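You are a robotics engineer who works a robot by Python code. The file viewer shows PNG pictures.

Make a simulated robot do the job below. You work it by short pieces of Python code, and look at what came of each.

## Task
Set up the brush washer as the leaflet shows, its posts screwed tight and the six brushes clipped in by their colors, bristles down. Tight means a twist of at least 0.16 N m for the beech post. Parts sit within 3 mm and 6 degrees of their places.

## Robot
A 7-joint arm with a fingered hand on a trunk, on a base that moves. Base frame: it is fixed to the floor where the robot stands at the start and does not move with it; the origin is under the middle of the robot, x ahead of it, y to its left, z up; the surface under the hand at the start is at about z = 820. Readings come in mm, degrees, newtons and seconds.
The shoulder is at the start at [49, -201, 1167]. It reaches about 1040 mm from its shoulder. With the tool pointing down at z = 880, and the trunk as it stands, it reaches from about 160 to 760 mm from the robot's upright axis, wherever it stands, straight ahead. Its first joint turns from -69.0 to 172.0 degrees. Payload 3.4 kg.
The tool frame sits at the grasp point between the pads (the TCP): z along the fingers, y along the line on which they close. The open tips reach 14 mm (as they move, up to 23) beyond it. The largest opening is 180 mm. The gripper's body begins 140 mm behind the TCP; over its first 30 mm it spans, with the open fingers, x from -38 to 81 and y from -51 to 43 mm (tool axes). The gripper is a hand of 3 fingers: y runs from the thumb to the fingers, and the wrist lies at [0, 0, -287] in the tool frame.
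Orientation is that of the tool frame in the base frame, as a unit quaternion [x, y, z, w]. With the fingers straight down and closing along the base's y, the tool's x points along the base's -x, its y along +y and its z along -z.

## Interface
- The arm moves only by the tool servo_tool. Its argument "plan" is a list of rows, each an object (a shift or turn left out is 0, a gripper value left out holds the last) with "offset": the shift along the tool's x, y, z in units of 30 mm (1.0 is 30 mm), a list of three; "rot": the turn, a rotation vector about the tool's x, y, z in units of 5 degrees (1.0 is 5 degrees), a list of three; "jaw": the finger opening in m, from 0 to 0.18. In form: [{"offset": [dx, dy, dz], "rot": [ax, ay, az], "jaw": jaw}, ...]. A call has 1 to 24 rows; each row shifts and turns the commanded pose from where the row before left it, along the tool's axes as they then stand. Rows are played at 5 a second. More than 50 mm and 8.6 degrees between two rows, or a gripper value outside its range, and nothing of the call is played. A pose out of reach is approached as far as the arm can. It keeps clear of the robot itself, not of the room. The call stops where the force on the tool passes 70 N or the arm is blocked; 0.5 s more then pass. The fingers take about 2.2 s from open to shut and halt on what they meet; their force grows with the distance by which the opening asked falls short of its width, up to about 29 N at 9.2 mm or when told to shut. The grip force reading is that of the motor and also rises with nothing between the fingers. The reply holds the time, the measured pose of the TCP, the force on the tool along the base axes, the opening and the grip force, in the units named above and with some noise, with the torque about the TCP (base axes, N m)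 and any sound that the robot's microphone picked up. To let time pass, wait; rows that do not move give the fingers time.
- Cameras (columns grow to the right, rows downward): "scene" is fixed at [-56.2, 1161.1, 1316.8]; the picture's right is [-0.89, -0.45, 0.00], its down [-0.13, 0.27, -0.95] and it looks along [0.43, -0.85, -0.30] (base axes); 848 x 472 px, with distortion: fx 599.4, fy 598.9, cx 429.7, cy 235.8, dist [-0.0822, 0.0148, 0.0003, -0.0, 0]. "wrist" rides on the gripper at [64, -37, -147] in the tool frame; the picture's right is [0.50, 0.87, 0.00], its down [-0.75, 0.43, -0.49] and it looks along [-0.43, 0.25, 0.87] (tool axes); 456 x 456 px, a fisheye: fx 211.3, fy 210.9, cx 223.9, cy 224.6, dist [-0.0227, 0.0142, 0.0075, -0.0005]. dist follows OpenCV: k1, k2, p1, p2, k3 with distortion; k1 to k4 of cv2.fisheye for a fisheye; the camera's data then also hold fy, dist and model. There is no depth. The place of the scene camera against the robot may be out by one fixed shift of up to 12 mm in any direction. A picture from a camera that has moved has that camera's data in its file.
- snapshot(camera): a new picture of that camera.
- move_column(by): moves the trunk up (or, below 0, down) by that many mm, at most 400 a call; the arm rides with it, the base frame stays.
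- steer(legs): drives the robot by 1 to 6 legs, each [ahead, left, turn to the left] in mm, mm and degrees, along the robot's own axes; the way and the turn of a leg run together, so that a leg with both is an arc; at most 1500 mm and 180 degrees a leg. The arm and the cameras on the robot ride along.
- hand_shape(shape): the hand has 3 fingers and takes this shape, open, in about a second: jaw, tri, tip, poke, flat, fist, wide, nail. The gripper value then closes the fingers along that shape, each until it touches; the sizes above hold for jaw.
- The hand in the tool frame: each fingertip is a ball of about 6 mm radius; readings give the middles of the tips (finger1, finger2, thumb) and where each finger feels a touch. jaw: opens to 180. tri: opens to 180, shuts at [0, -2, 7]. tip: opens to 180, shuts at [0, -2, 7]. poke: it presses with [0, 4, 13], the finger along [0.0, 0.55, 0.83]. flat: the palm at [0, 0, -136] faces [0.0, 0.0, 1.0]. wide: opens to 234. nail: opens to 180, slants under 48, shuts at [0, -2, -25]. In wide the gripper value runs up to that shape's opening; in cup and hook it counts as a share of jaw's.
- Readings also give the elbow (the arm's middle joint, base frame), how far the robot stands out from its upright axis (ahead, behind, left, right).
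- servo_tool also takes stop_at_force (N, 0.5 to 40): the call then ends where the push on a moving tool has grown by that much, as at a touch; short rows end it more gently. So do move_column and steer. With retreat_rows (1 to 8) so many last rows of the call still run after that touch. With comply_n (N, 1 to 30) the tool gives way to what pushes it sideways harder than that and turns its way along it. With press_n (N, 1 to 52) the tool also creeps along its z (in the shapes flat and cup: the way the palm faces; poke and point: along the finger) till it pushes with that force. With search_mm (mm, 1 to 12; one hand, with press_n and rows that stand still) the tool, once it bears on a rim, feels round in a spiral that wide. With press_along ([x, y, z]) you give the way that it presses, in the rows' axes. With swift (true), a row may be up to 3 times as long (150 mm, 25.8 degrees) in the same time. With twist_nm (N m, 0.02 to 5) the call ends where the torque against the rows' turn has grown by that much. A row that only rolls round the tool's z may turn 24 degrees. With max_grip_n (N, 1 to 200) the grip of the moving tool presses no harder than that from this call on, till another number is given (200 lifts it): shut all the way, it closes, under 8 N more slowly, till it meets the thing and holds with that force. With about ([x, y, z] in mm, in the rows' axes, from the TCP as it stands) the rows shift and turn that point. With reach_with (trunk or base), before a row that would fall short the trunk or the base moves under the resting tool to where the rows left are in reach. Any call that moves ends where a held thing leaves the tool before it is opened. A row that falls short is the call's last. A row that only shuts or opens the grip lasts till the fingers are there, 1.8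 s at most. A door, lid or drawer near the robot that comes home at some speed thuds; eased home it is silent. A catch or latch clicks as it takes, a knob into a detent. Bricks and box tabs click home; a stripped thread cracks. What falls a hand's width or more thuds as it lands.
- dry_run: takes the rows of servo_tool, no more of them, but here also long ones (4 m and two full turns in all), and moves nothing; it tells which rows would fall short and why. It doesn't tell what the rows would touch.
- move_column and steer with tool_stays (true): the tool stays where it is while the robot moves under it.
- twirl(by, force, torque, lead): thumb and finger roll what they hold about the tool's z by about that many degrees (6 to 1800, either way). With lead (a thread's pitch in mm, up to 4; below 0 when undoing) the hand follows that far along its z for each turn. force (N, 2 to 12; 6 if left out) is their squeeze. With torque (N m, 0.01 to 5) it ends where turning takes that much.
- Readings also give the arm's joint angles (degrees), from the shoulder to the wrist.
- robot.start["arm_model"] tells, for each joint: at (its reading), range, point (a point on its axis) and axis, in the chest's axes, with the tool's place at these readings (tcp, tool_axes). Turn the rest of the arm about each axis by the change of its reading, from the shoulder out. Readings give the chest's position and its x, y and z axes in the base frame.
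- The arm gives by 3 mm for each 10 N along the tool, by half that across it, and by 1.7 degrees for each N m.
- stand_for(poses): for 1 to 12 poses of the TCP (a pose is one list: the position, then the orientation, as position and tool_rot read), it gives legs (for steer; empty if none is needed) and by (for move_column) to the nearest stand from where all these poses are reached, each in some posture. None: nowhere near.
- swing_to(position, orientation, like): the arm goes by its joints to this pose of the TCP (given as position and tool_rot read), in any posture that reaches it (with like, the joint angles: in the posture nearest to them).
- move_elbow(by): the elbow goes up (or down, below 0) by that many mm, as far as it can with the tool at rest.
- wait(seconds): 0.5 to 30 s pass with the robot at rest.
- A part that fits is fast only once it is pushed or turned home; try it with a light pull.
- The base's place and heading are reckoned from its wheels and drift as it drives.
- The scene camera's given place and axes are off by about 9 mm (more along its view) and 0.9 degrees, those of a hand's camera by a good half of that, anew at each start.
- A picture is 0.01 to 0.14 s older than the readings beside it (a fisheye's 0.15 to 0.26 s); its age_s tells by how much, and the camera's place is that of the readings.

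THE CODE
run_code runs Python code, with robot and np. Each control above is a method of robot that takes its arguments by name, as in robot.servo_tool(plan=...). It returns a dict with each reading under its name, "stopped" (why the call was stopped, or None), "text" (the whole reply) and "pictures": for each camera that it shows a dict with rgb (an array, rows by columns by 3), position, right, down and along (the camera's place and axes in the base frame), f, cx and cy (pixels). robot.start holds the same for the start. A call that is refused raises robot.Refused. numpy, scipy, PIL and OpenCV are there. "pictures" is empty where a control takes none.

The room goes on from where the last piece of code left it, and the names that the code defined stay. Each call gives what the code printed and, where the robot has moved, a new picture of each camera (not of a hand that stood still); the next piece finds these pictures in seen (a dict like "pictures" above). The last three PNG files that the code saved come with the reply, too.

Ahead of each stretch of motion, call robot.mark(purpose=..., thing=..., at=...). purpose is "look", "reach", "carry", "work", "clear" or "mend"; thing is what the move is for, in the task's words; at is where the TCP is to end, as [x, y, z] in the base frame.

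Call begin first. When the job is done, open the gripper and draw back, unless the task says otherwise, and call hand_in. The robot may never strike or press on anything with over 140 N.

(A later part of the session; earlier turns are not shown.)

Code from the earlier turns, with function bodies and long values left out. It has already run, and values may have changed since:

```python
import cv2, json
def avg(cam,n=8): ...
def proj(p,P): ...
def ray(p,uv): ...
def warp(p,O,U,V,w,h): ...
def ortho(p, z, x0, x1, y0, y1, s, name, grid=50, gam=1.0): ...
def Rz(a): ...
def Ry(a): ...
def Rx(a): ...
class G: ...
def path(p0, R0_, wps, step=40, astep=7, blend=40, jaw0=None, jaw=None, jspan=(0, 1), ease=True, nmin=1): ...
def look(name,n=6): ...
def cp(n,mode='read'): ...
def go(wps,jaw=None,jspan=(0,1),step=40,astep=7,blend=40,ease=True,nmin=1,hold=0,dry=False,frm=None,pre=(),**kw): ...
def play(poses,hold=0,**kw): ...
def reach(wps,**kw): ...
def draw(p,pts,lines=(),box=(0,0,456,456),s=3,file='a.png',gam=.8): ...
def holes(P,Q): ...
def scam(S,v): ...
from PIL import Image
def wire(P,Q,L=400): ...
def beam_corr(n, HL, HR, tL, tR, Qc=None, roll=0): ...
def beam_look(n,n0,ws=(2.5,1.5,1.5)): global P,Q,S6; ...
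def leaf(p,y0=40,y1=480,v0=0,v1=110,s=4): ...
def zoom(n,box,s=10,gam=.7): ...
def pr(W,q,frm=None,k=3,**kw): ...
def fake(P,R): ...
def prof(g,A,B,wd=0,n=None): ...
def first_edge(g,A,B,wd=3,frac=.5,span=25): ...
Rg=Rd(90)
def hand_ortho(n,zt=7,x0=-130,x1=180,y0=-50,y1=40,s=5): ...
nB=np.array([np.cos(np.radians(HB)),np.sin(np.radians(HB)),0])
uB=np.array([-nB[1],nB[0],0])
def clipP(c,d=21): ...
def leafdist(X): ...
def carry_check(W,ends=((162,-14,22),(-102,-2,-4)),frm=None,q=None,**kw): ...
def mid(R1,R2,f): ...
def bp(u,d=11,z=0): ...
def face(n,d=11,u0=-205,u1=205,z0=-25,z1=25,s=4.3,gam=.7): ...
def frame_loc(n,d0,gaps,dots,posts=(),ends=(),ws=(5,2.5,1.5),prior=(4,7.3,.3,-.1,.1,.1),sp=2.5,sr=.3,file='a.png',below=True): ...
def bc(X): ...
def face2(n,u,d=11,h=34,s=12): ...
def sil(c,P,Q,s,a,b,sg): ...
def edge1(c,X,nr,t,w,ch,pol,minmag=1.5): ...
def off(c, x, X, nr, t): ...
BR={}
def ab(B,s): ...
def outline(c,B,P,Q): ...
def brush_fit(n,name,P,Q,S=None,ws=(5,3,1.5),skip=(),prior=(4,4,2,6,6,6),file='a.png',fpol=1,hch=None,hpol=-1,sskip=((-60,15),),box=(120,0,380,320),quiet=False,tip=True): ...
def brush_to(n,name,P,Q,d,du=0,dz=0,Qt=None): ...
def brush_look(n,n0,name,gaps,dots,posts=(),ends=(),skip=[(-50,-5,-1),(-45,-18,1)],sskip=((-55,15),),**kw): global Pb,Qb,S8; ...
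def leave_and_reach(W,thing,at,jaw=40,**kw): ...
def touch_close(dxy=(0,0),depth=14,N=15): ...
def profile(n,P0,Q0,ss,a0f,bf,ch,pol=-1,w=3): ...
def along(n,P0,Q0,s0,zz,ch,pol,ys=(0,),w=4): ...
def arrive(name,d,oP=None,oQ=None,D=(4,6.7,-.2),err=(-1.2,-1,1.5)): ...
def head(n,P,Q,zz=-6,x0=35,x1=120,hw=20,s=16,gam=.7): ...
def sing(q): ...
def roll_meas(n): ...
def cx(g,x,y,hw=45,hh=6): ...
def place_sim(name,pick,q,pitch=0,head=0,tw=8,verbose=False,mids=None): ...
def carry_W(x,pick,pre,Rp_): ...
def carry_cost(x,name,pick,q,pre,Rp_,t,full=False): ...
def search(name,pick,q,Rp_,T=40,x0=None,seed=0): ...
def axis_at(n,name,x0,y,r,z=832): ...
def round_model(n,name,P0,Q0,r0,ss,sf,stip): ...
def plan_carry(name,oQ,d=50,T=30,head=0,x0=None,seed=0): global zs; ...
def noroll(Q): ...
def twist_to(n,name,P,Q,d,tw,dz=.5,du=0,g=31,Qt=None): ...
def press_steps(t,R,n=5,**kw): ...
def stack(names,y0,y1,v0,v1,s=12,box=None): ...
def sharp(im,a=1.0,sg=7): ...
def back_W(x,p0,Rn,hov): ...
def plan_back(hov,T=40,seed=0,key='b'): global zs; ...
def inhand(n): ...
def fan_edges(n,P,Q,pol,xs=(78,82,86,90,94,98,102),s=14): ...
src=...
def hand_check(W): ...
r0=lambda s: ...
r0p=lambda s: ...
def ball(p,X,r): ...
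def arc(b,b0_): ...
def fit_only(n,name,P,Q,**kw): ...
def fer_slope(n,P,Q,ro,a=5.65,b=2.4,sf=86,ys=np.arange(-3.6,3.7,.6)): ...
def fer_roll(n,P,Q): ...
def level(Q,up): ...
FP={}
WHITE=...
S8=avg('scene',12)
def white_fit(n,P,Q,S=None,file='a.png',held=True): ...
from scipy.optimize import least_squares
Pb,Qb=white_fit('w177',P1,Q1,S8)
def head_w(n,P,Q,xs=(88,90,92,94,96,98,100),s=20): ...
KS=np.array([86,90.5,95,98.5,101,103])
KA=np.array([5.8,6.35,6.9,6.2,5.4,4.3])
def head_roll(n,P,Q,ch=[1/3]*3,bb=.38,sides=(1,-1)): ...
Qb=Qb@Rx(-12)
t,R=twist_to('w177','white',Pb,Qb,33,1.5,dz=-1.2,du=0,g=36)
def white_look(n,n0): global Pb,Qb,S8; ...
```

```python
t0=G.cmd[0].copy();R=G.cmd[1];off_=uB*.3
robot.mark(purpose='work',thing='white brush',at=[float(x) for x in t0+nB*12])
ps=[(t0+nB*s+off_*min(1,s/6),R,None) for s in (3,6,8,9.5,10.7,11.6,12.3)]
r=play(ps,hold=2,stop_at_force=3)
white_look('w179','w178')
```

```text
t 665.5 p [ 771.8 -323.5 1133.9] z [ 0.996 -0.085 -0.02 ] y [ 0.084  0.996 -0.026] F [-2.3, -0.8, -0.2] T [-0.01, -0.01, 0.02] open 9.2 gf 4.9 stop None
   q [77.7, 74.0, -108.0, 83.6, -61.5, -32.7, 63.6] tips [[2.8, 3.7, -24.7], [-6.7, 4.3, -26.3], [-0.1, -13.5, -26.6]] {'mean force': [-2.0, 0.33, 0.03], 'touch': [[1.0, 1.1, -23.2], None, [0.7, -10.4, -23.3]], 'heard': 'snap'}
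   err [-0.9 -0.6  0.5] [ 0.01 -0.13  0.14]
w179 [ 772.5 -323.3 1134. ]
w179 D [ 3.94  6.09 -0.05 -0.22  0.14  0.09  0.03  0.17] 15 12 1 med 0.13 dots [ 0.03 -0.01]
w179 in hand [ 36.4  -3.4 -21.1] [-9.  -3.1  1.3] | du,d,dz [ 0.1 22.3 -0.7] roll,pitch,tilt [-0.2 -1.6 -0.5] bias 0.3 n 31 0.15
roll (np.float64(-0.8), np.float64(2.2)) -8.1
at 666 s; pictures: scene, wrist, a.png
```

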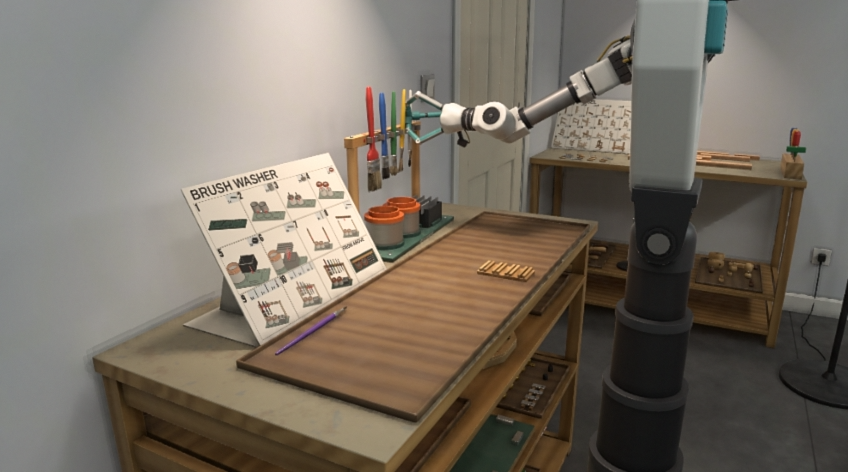

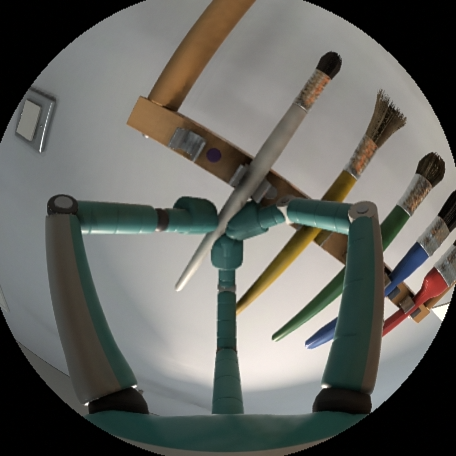

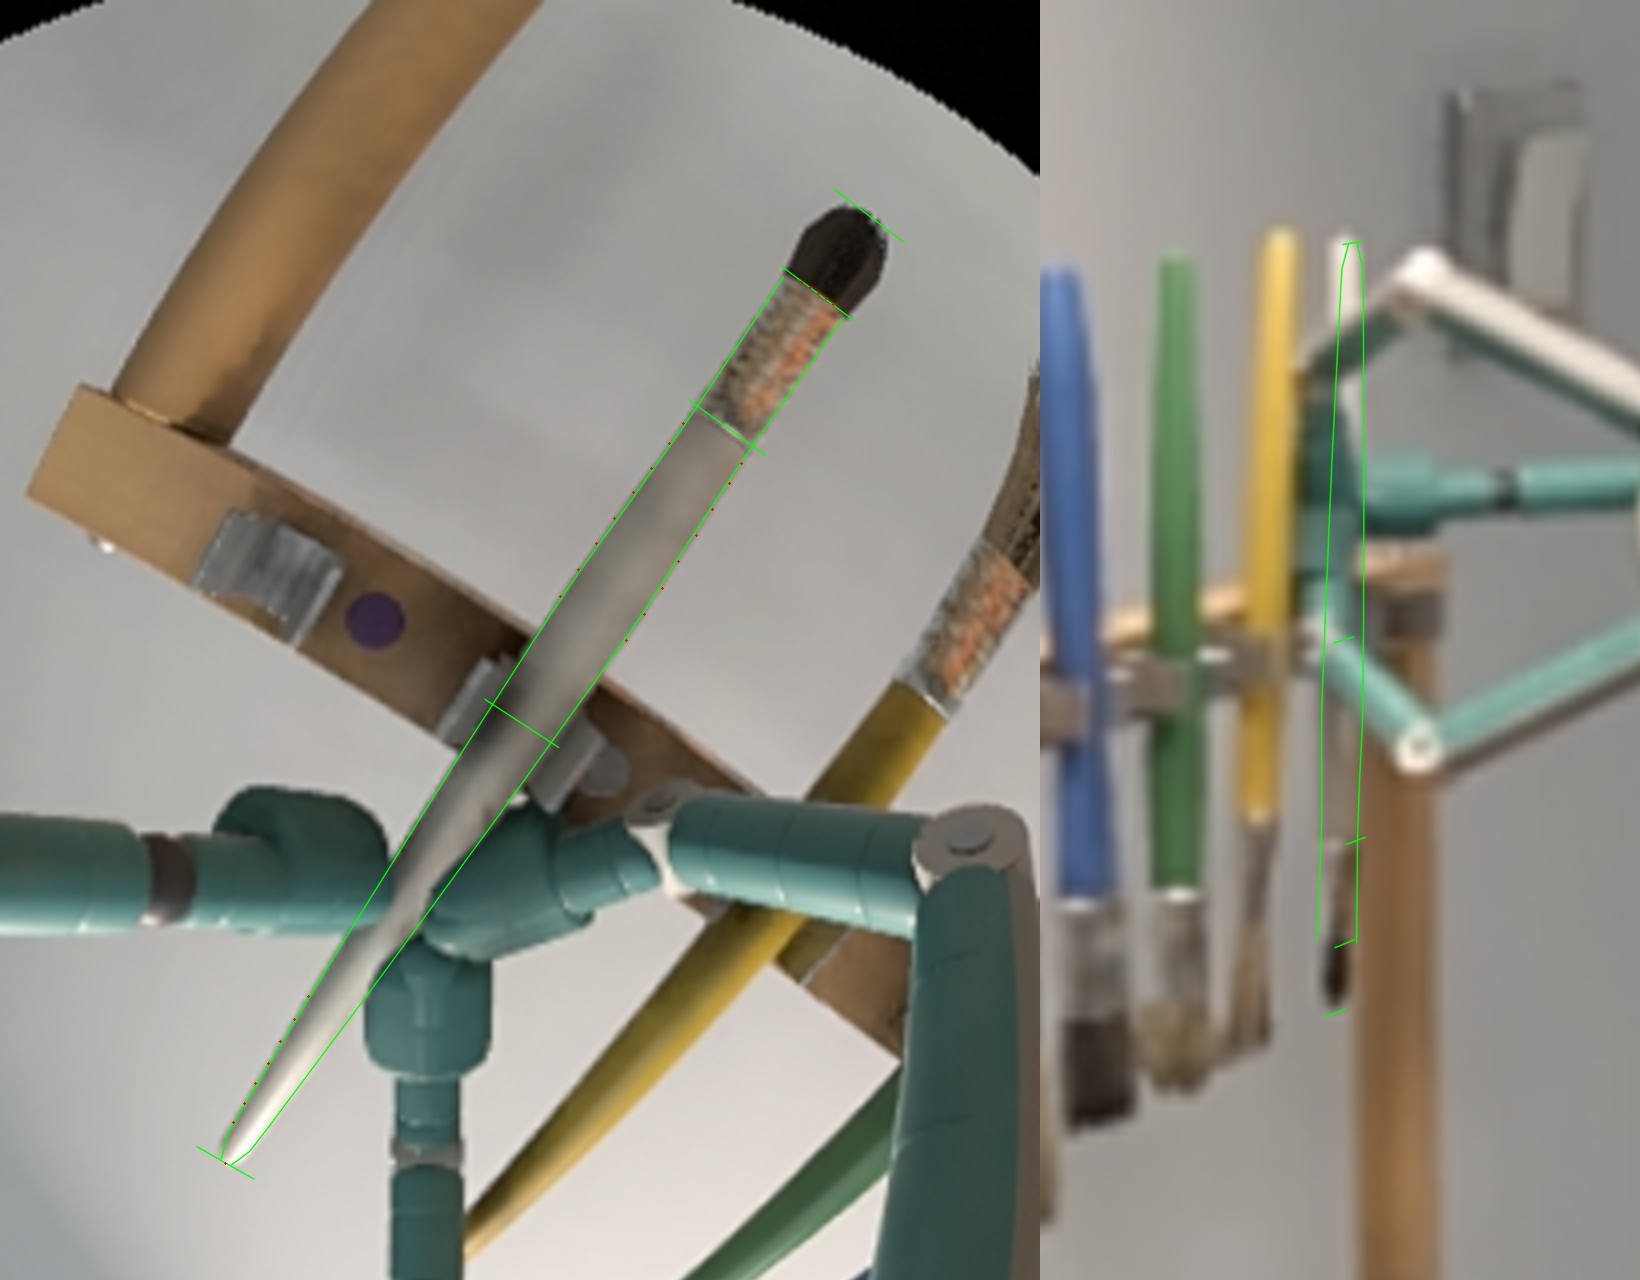

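```python
def rect_head(n,P,Q,s=16): return warp(cp(n),P+Q@[78,-11,0],Q[:,0]/s,Q[:,1]/s,33*s,22*s).astype(np.float32).mean(2)
FP['w179']=(Pb,Qb)
for n in('w177','w178'):
    p=cp(n);FP[n]=white_fit(n,p['P']+p['R']@G.oP,p['R']@G.oQ,None,file=None,held=False)
def norm(im):
    lo=np.percentile(im,12);return np.clip((im-lo)/(105-lo),0,1).astype(np.float32)
A={n:rect_head(n,*FP[n]) for n in('w177','w178','w179')}
for a,b in(('w177','w178'),('w177','w179'),('w178','w179')):
    H=np.eye(2,3,dtype=np.float32);cc,H=cv2.findTransformECC(norm(A[a]),norm(A[b]),H,cv2.MOTION_AFFINE,(3,200,1e-7),None,5)
    print(a,b,round(cc,4),H.round(4).ravel(),'roll change',round(float(-H[0,1]/(.53*np.pi/180*.87)),1))
for n in A: print(n,head_roll(n,*FP[n])[:2],fer_roll(n,*FP[n])[0].round(1),head_w(n,*FP[n])[1])
Image.fromarray(np.concatenate([head(n,*FP[n],zz=0,x0=70,x1=112,hw=10,s=24,gam=.5) for n in A],0)).save('a.png')
```

```text
w177 in hand [ 33.8  -3.9 -23.2] [-9.1 -0.9  1.5] | du,d,dz [-1.5 43.4  4. ] roll,pitch,tilt [-12.5  -0.4  -0.6] bias 0.13 n 31 0.3
w178 in hand [ 33.6  -4.1 -23.1] [-9.1 -0.7  1.1] | du,d,dz [-0.6 35.1  1.7] roll,pitch,tilt [-0.2  0.8 -0.4] bias 0.15 n 31 0.25
w177 w178 0.9922 [ 0.9939 -0.017   3.257   0.0111  0.9972 -2.2661] roll change 2.1
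w177 w179 0.9902 [  1.0822   0.0024 -11.1566   0.0082   1.0554 -10.7809] roll change -0.3
w178 w179 0.993 [  1.0852   0.0188 -12.9175  -0.0018   1.0568  -8.7103] roll change -2.3
w177 (np.float64(5.4), np.float64(1.7)) -4.0 12.38
w178 (np.float64(5.8), np.float64(2.0)) -2.4 12.34
w179 (np.float64(-0.8), np.float64(2.2)) -8.1 13.21
at 666 s; pictures: a.png
```

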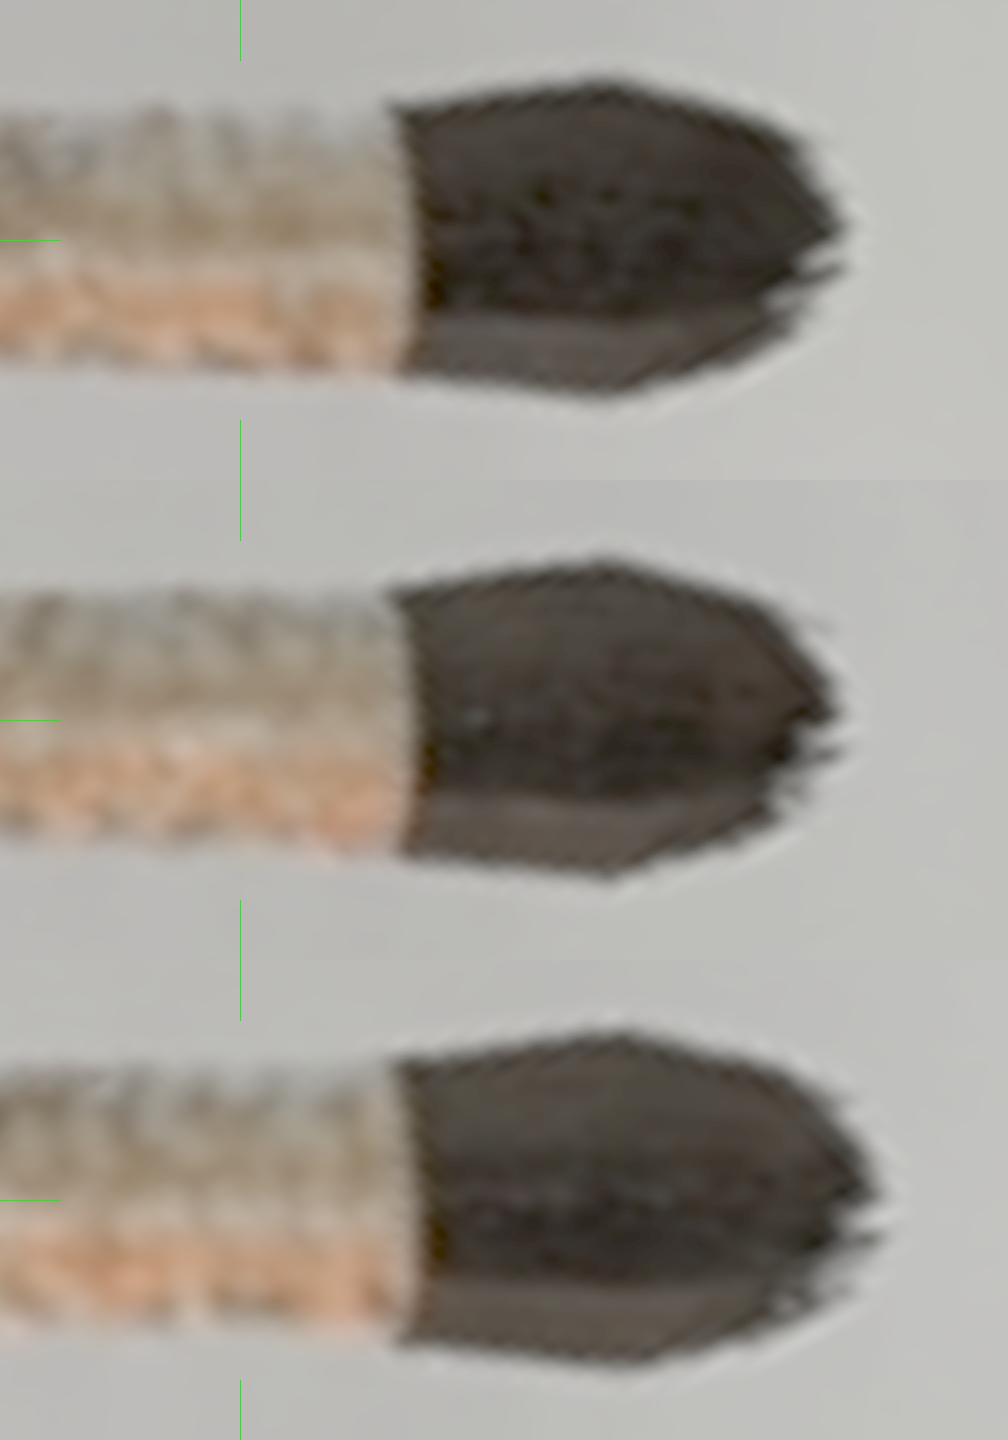

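```python
R=G.cmd[1];zt=R[:,2]*[1,1,0];t=G.cmd[0].copy();Pw,Qw=Pb.copy(),Qb.copy()
robot.mark(purpose='clear',thing='white brush',at=[float(x) for x in t-zt*22+[0,0,3]])
r=play([(t-zt*.3,R,.016),(t-zt*1.2,R,.021),(t-zt*4+[0,0,1.5],R,.023),(t-zt*12+[0,0,3],R,.023),(t-zt*22+[0,0,3],R,.023)],hold=2,stop_at_force=8)
look('w180',12);S8=avg('scene',12)
frame_loc('w180',G.D['w179'],WHITE['gaps'],['purple'],posts=WHITE['posts'],ends=WHITE['ends'],file=None)
def white_show(n,P,Q,S,box=(120,0,380,320)):
    p=cp(n);B=BR['white'];rad=lambda s:np.interp(s,B['s'],B['a'])
    L=lambda c:[[sil(c,P,Q,s,rad(s),rad(s),sg)[0] for s in np.linspace(-109,86,30)] for sg in(1,-1)]+[[P+Q@[s,y,z] for y in(-7,7)] for s,z in((0,0),(56.3,-5),(86,-2.4),(106.3,0),(-109.3,0))]
    im=draw(p,[],L(p),box=box,s=4,file=None);c=scam(S,G.sv);m=proj(c,P[None])[0].round().astype(int)
    Image.fromarray(np.concatenate([im,draw(c,[],L(c),box=(m[0]-30,m[1]-64,m[0]+30,m[1]+64),s=10,file=None)],1)).save('a.png')
white_show('w180',Pw,Qw,S8);print(head_roll('w180',Pw,Qw)[:3],fer_roll('w180',Pw,Qw)[0].round(1))
```

```text
t 668.1 p [ 751.4 -321.1 1136.7] z [ 0.996 -0.085 -0.02 ] y [ 0.084  0.996 -0.026] F [0.4, -0.4, 0.6] T [0.0, 0.04, -0.04] open 22.8 gf 0.1 stop None
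   q [77.2, 77.0, -107.7, 88.1, -60.6, -33.7, 61.3] tips [[14.9, 9.1, -24.0], [-15.1, 9.8, -24.3], [-0.3, -18.2, -25.4]] {'mean force': [-0.16, -0.15, -0.16]}
   err [ 0.6 -0.2  0.3] [ 0.01 -0.13  0.14]
w180 [ 753.  -321.1 1136.4]
w180 D [ 3.97  5.76  0.93 -0.2   0.2   0.09  0.08  0.12] 17 12 1 med 0.16 dots [-0.02  0.08]
(np.float64(-0.7), np.float64(2.8), array([-0.13, -1.  ,  6.01,  6.43,  7.01,  6.54,  5.79,  5.22])) -6.4
at 668 s; pictures: scene, wrist, a.png
```

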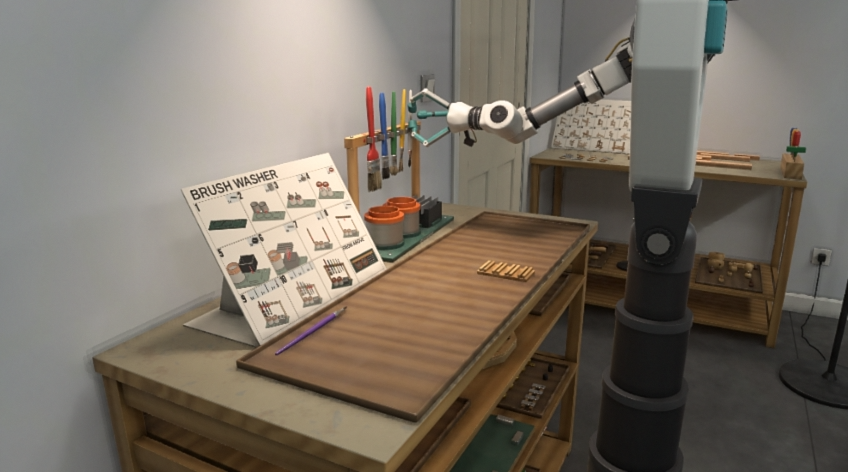

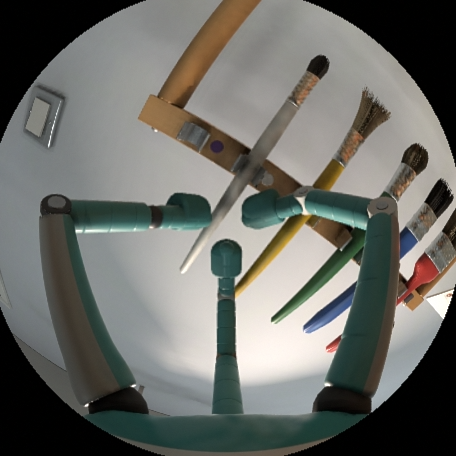

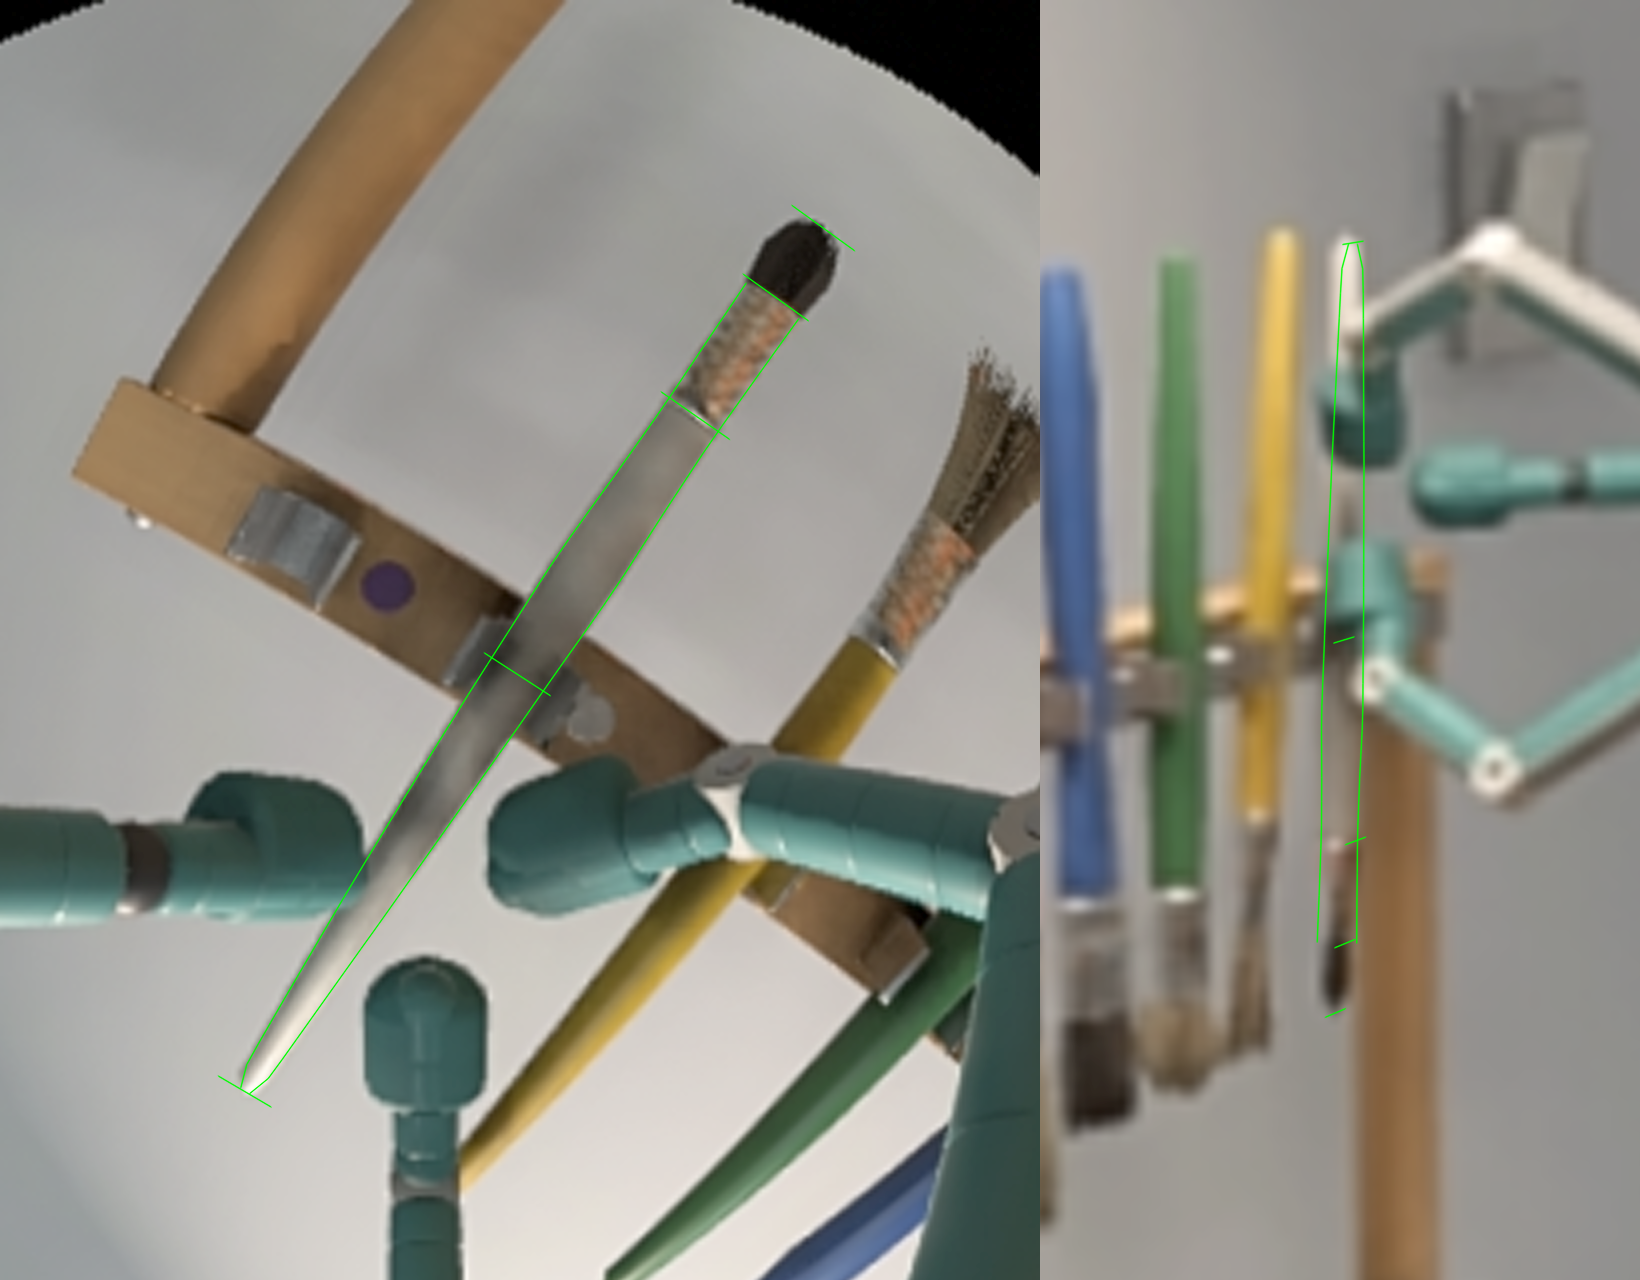

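```python
p=cp('w174');R=p['R'];s=8
im=warp(p,p['P']+R@[0,-100,-130],R[:,1]/s,R[:,2]/s,110*s,120*s).astype(np.uint8).copy()
for y in range(-100,11,10): c=(y+100)*s;cv2.line(im,(c,0),(c,im.shape[0]),(0,255,255),1);cv2.putText(im,str(y),(c+2,12),0,.45,(255,255,0),1)
for z in range(-130,-9,10): c=(z+130)*s;cv2.line(im,(0,c),(im.shape[1],c),(0,255,255),1);cv2.putText(im,str(z),(2,c-2),0,.45,(255,255,0),1)
Image.fromarray(im).save('a.png')
# leaflet plane: compare its rectified picture from three hand places
ims=[leaf(cp(n),y0=280,y1=440,v0=-10,v1=110,s=4.5).astype(np.uint8).copy() for n in('w174','w169','w165','w160')]
for im in ims:
    for v in range(0,111,20): im[int((110-v)*4.5)]=(0,255,255)
    for y in range(280,441,20): im[:,min(int((440-y)*4.5),im.shape[1]-1)]=(0,255,255)
Image.fromarray(np.concatenate([np.concatenate(ims[:2],1),np.concatenate(ims[2:],1)],0)).save('b.png')
```

```text
at 668 s; pictures: a.png, b.png
```

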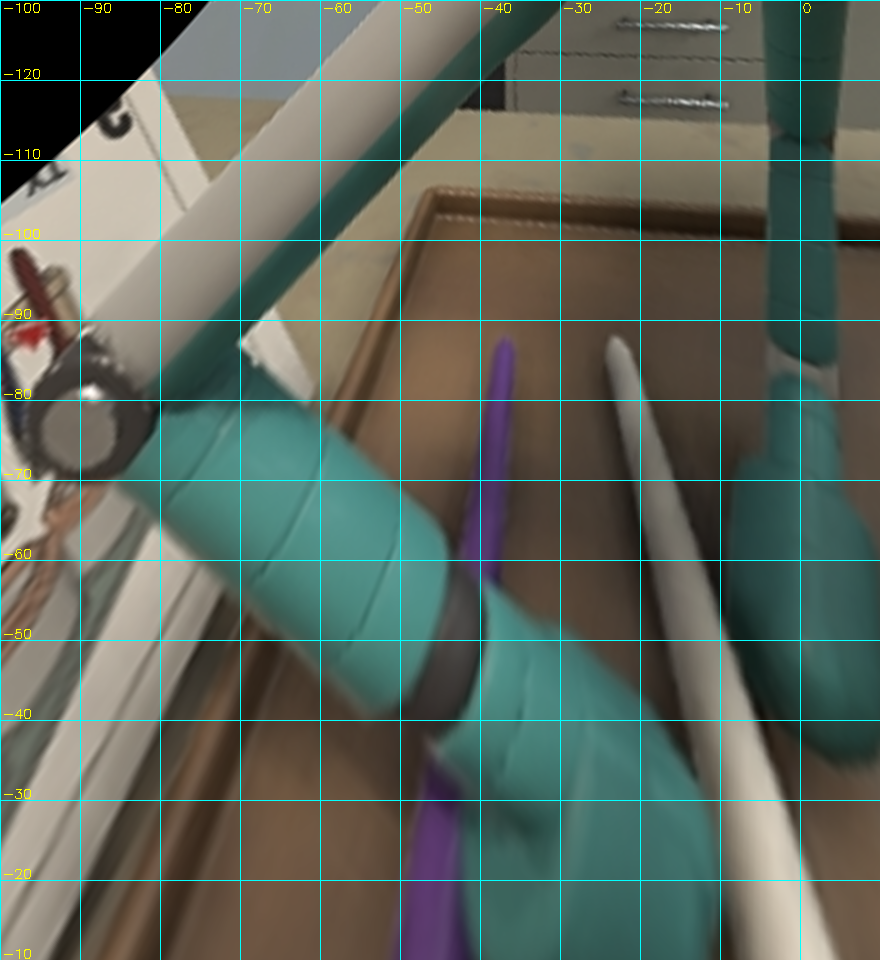

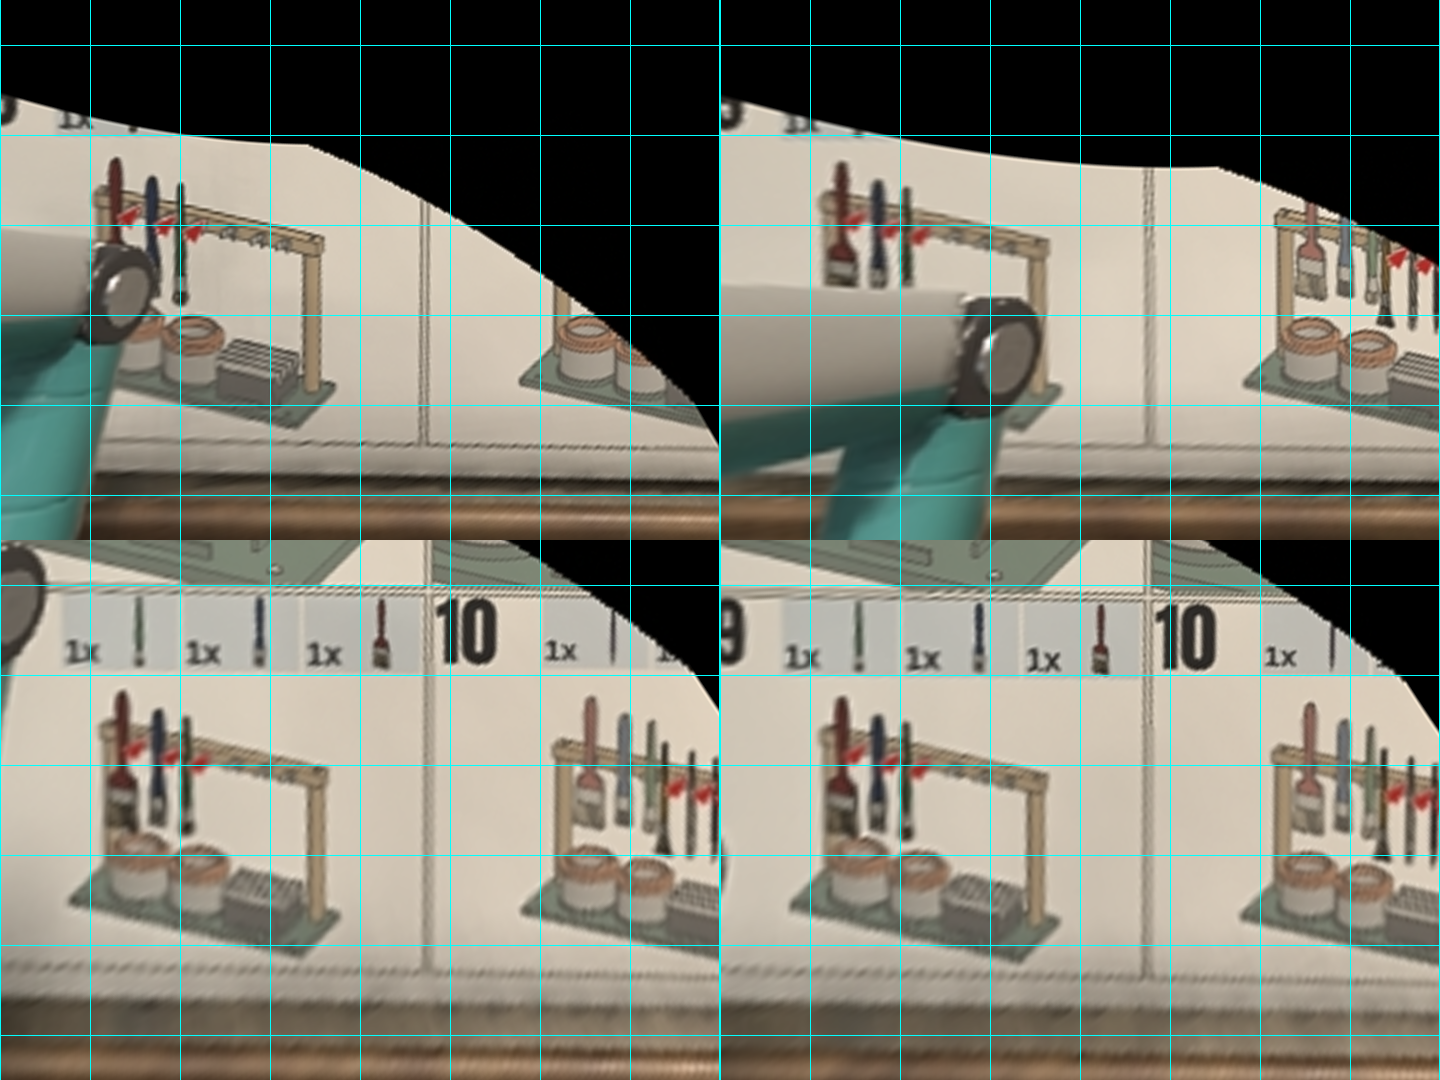

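```python
KN=[np.array(v,float) for v in([0,-84,-84],[0,-47,-44],[73,42,-84],[-73,42,-84],[64,-37,-147],[0,-18,-25],[15,9,-25],[-15,9,-25])]
def lsigned(X):
    nrm=np.array([-257,0,155.]);nrm/=np.linalg.norm(nrm);return (X-np.array([615,0,823.]))@nrm
Rt=Ry(-11)@Rz(-.5)@Rg;TH=np.array([0,-17.9,-24.8])
hov=np.array([583.5,328,853.])-Rt@TH;print(hov,[round(lsigned(hov+Rt@v),1) for v in KN])
src2=src.replace("E=np.array([a[0]+a[1]@v for v in([25,12,10],[-25,12,10],[0,-25,10],[60,30,-60],[-60,30,-60],[0,-60,-60],[64,-37,-147])])","E=np.array([a[0]+a[1]@v for v in KN])").replace("max(0,55-min(leafdist(v) for v in E))*.3","max(0,(55 if k<len(ps)-5 else 36)-min(leafdist(v) for v in E))*.5")
assert src2!=src;exec(src2)
Rg0=Rg.copy();Rg=Rt
try: W=plan_back(hov,T=70,key='purple')
finally: Rg=Rg0
hand_check(W);print([round(min(leafdist(a[0]+a[1]@v) for v in KN)) for a in path(*G.cmd,W,step=42,astep=8,blend=30)])
```

```text
[570.66160556 328.15620499 825.24029488] [np.float64(33.1), np.float64(33.7), np.float64(127.1), np.float64(126.1), np.float64(110.6), np.float64(42.5), np.float64(62.7), np.float64(62.5)]
cost 34.4 vs 42.9
   [ 730. -321. 1136.] [  76.   78. -109.   92.  -54.  -39.   53.]
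   [ 712. -299. 1129.] [  75.   78. -111.   99.  -48.  -45.   42.]
   [ 710. -259. 1118.] [  76.   77. -112.  103.  -44.  -46.   33.]
   [ 709. -219. 1106.] [  76.   75. -113.  106.  -40.  -48.   25.]
   [ 707. -180. 1094.] [  77.   72. -114.  109.  -35.  -50.   16.]
   [ 706. -140. 1083.] [  77.   69. -116.  112.  -30.  -53.    9.]
   [ 704. -100. 1071.] [  78.   65. -117.  114.  -25.  -56.    1.]
   [ 702.  -60. 1060.] [  79.   60. -118.  116.  -20.  -59.   -5.]
   [ 701.  -20. 1048.] [  80.   55. -119.  117.  -15.  -63.  -11.]
   [ 699.   19. 1036.] [  81.   50. -120.  117.  -10.  -66.  -15.]
   [ 698.   59. 1025.] [  82.   44. -121.  116.   -4.  -69.  -20.]
   [ 689.   96. 1010.] [  84.   39. -121.  116.    2.  -70.  -24.]
   [674. 128. 991.] [  85.   36. -122.  117.   10.  -69.  -29.]
   [657. 160. 971.] [  87.   31. -122.  117.   19.  -69.  -35.]
   [641. 192. 952.] [  88.   26. -122.  115.   28.  -67.  -40.]
   [624. 224. 933.] [  89.   21. -122.  112.   37.  -66.  -46.]
   [608. 256. 913.] [  90.   15. -121.  108.   47.  -65.  -52.]
   [592. 288. 894.] [  90.    8. -121.  102.   57.  -64.  -60.]
   [579. 312. 867.] [  88.    3. -120.   95.   65.  -62.  -70.]
   [573. 323. 839.] [  86.    1. -121.   90.   70.  -60.  -78.]
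   [571. 328. 825.] [  84.   -1. -121.   87.   72.  -60.  -83.]
   [571. 328. 825.] [  84.   -1. -121.   87.   72.  -60.  -83.]
21 err 0.25 margin [80. 22. 25. 27. 92. 45. 89.] max step [ 2.  6.  1.  7. 10.  6. 11.]
True
[ 730. -321. 1136.] z [ 0.99 -0.15 -0.02] x [-0.03 -0.06 -1.  ] wrist [ 446. -279. 1141.] cam [ 578. -340. 1077.]
[ 710. -259. 1118.] z [ 0.99 -0.14 -0.07] x [-0.1  -0.19 -0.98] wrist [ 427. -218. 1139.] cam [ 554. -286. 1073.]
[ 707. -180. 1094.] z [ 0.98 -0.09 -0.16] x [-0.18 -0.32 -0.93] wrist [ 425. -155. 1141.] cam [ 550. -222. 1071.]
[ 704. -100. 1071.] z [ 0.97 -0.04 -0.25] x [-0.25 -0.44 -0.86] wrist [ 427.  -88. 1144.] cam [ 549. -156. 1070.]
[ 701.  -20. 1048.] z [ 0.94 -0.01 -0.35] x [-0.29 -0.56 -0.77] wrist [ 432.  -18. 1148.] cam [ 551.  -86. 1070.]
[ 698.   59. 1025.] z [ 0.9   0.01 -0.44] x [-0.32 -0.68 -0.66] wrist [ 440.   56. 1152.] cam [ 557.  -13. 1070.]
[674. 128. 991.] z [ 0.8   0.05 -0.6 ] x [-0.34 -0.79 -0.52] wrist [ 444.  114. 1162.] cam [ 553.   48. 1068.]
[641. 192. 952.] z [ 0.65  0.06 -0.76] x [-0.31 -0.88 -0.34] wrist [ 454.  174. 1169.] cam [ 550.  109. 1062.]
[608. 256. 913.] z [ 0.47  0.04 -0.88] x [-0.24 -0.95 -0.17] wrist [ 472.  244. 1166.] cam [ 554.  178. 1048.]
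[579. 312. 867.] z [ 0.29 -0.   -0.96] x [-0.12 -0.99 -0.03] wrist [ 497.  313. 1142.] cam [ 565.  245. 1016.]
[571. 328. 825.] z [ 0.19 -0.   -0.98] x [-0.01 -1.   -0.  ] wrist [ 516.  328. 1107.] cam [578. 264. 976.]
[325, 310, 281, 250, 215, 184, 147, 112, 82, 64, 57, 57, 59, 61, 63, 64, 65, 64, 55, 41, 33]
at 668 s; pictures: scene, wrist
```

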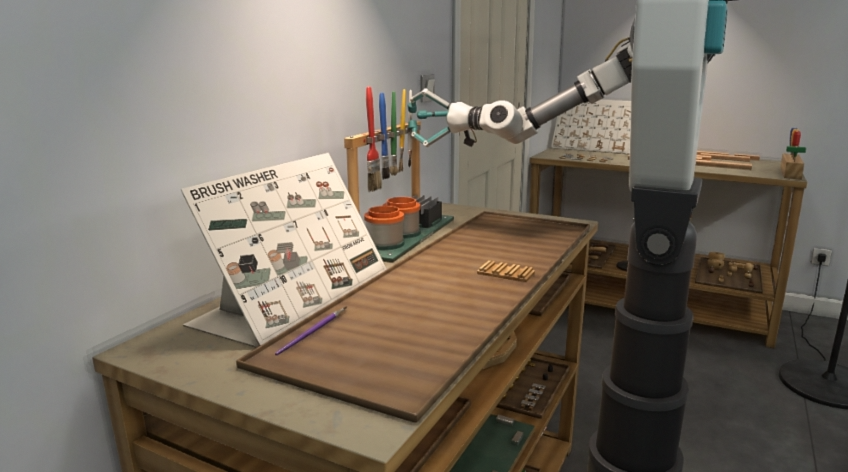

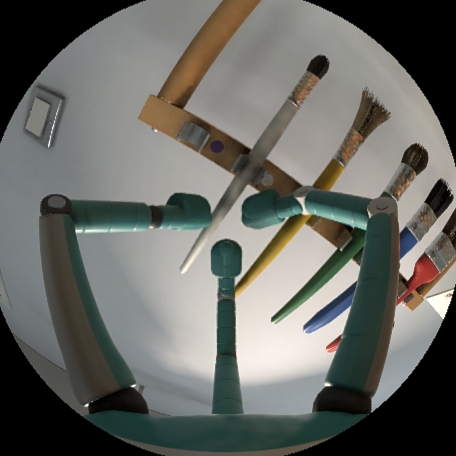

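```python
r=leave_and_reach(W,'purple brush',hov,jaw=23)
look('w181',10);G.D['w181']=np.zeros(6)
ortho(cp('w181'),831,540,625,245,485,6.5,'a.png',grid=10)
p=cp('w181');print([(p['P']+p['R']@np.array(v)).round(1) for v in G.last['fingertips']],[round(lsigned(p['P']+p['R']@v),1) for v in KN[:2]])
```

```text
t 673.7 p [573.4 328.  823.9] z [ 0.194  0.005 -0.981] y [-0.981  0.01  -0.194] F [-0.5, 0.1, -0.3] T [0.0, 0.04, -0.01] open 22.7 gf 0.1 stop None
   q [85.5, -0.4, -121.3, 88.1, 72.2, -59.5, -81.5] tips [[14.9, 9.1, -24.0], [-15.1, 9.8, -24.3], [-0.3, -18.2, -25.4]] {'mean force': [0.27, 0.05, -0.11]}
   err [ 2.7 -0.2 -1.3] [ 0.28 -0.2  -0.04]
w181 [573.8 326.8 823.7]
[array([560.3, 312.5, 845.5]), array([559.9, 342.5, 845.8]), array([587. , 327.5, 852.2])] [np.float64(29.7), np.float64(30.2)]
at 674 s; pictures: scene, wrist, a.png
```

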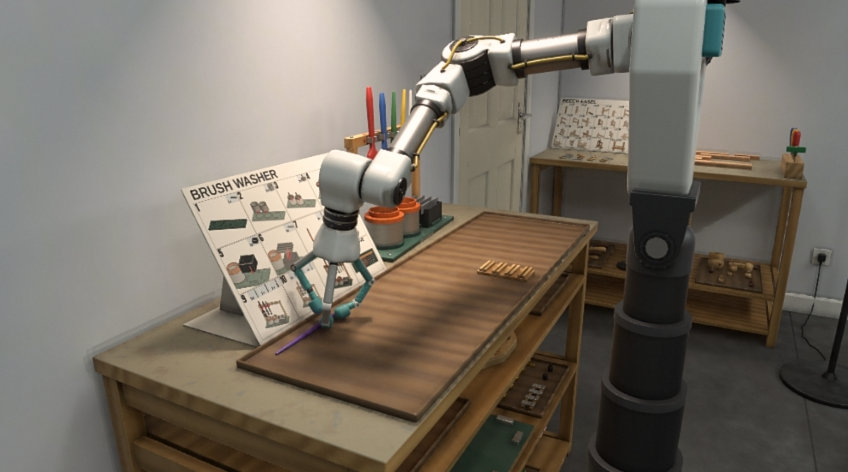

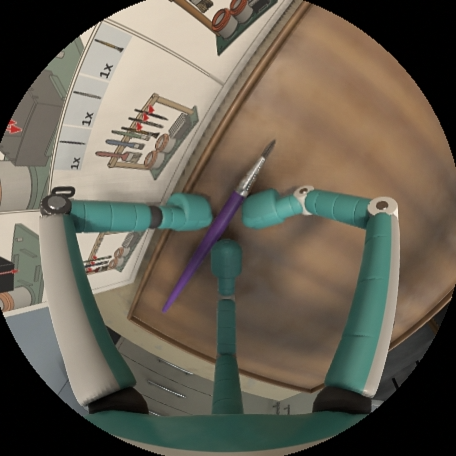

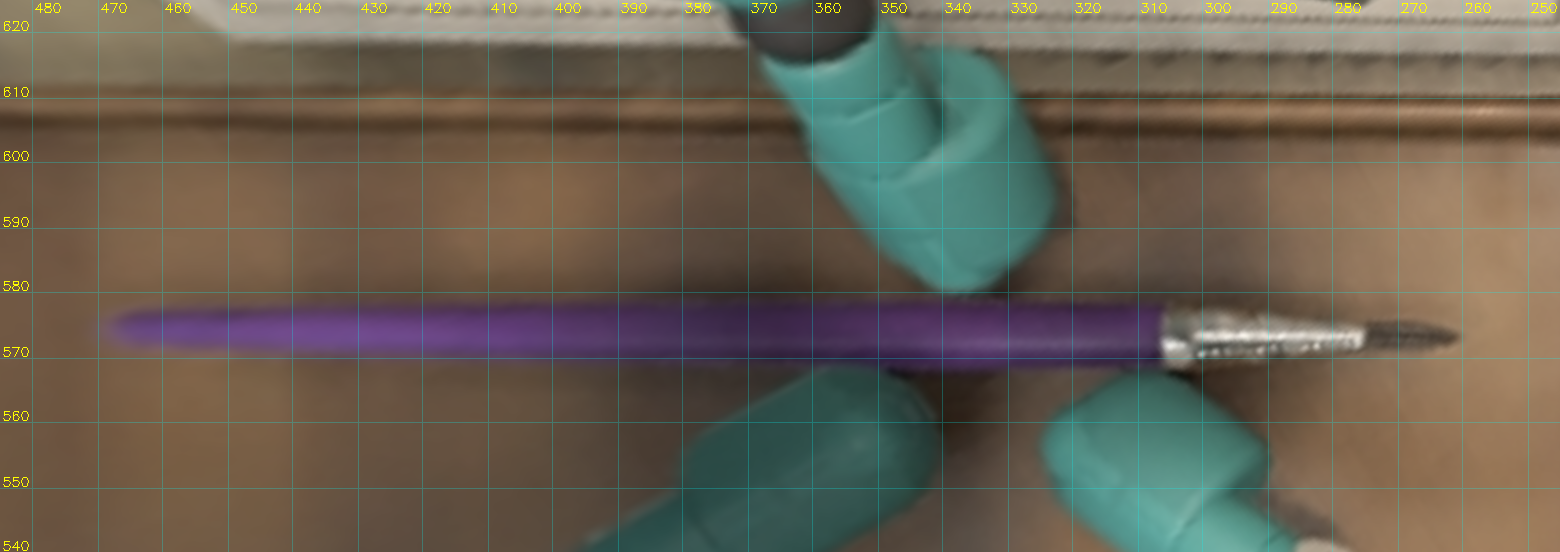

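```python
THm=np.array(G.last['fingertips'][2]);th0=p['P']+p['R']@THm;e0=G.cmd[0]+G.cmd[1]@THm-th0
def tp(x,y,z,tilt,yaw):
    R=Rz(yaw)@Ry(-tilt)@Rg;return (np.array([x,y,z])+e0-R@THm,R,None)
ps=[tp(587,327.6,848,11,-.5),tp(586.8,327.8,843.5,10.5,-.5),tp(586,328,840,8.5,-.5),tp(583.5,328,837.2,6,-.8),tp(579.5,328,835.5,3.8,-1.8),tp(575,328,834.6,2,-3),tp(570,328,834.2,.7,-4.3),tp(565.5,328,834,0,-5.5),tp(566.5,328,833,0,-5.5),tp(567,328,831.8,0,-5.5),tp(567,328,830.5,0,-5.5),tp(567,328,829.2,0,-5.5),tp(567,328,828,0,-5.5)]
print([round(lsigned(a[0]-e0+a[1]@KN[0])-7) for a in ps])
robot.mark(purpose='reach',thing='purple brush',at=[549,329.5,807])
r=play(ps,stop_at_force=2.5)
look('w182',10);G.D['w182']=np.zeros(6)
Image.fromarray(hand_ortho('w182',zt=-24,x0=-150,x1=85,y0=-35,y1=25,s=6.5)).save('a.png')
```

```text
[20, 17, 13, 10, 9, 10, 12, 15, 14, 13, 12, 12, 11]
t 677.1 p [548.5 328.9 805.6] z [ 0.001  0.001 -1.   ] y [-0.995  0.097 -0.001] F [0.6, 0.4, 0.9] T [0.0, -0.03, 0.0] open 22.7 gf 0.1 stop stopped in row 13: the force on the tool changed by as much as was asked; the commanded pose now lies on the row's line, as far along as the tool got
   q [82.1, -1.3, -116.7, 81.2, 84.8, -62.7, -88.7] tips [[14.9, 9.1, -24.0], [-15.1, 9.8, -24.3], [-0.3, -18.2, -25.4]] {'touch': [None, None, [0.8, -17.1, -17.9]]}
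   err [ 3.  -1.4  0. ] [ 0.08 -0.08 -0.09]
w182 [546.7 328.9 807.3]
at 677 s; pictures: scene, wrist, a.png
```

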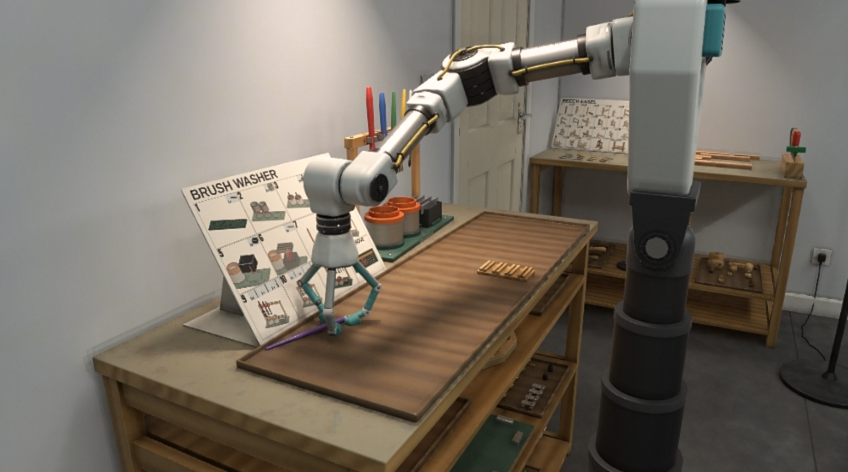

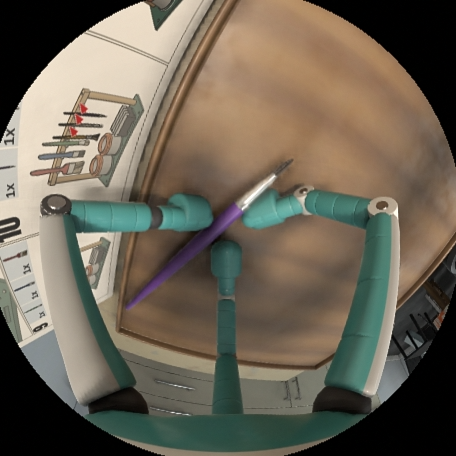

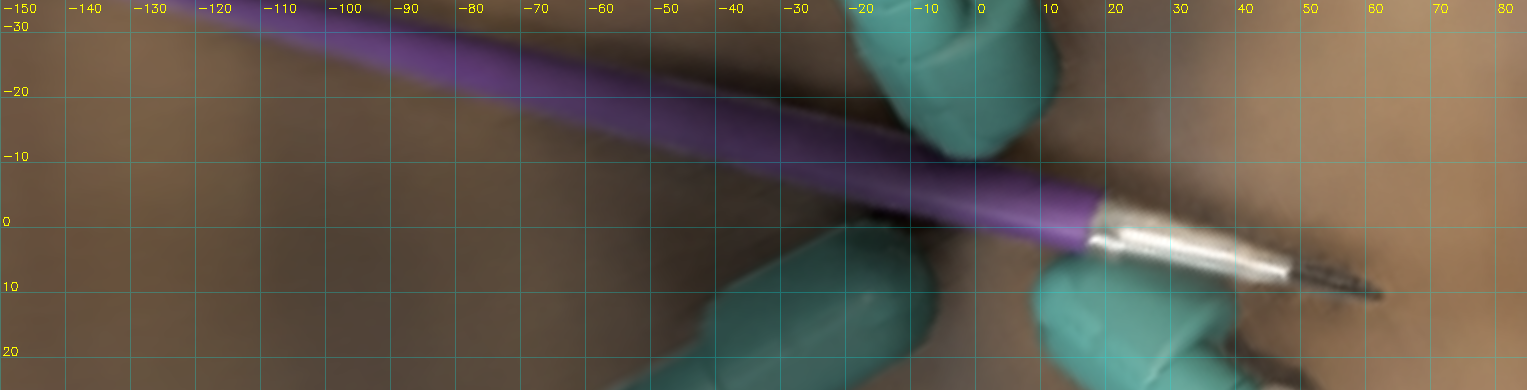

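```python
t0,R0_=G.cmd;C=t0+R0_@[0,-5,0];Rw=R0_@Rz(13.5);t=C-Rw@[3,-4.5,0]
robot.mark(purpose='reach',thing='purple brush',at=[float(x) for x in t+[3,-1,0]])
ps=path(t0,R0_,[(t+[0,0,.6],Rw)],step=10,astep=6)+[(t+[0,0,-.3],Rw,None),(t+[0,0,-.6],Rw,0.)]
r=play(ps,hold=6,max_grip_n=9)
look('w183',10);G.D['w183']=np.zeros(6)
Image.fromarray(hand_ortho('w183',zt=-24,x0=-150,x1=85,y0=-35,y1=25,s=6.5)).save('a.png')
```

```text
t 680.3 p [549.  332.6 806.2] z [ 0.002  0.004 -1.   ] y [-0.946  0.325 -0.001] F [-0.1, 0.0, -0.5] T [0.01, -0.03, -0.04] open 10.0 gf 8.8 stop None
   q [81.2, -1.5, -115.6, 80.2, 84.3, -63.4, -76.0] tips [[7.0, 5.2, -26.1], [-7.3, 5.5, -26.4], [-0.2, -12.9, -26.2]] {'mean force': [0.18, -0.02, 0.26], 'touch': [[6.2, 2.3, -25.2], [-6.1, 2.6, -24.4], [-0.1, -8.0, -25.5]]}
   err [ 1.8 -1.5  1.2] [ 0.23 -0.12  0.04]
w183 [548.7 332.  806.9]
at 680 s; pictures: scene, wrist, a.png
```

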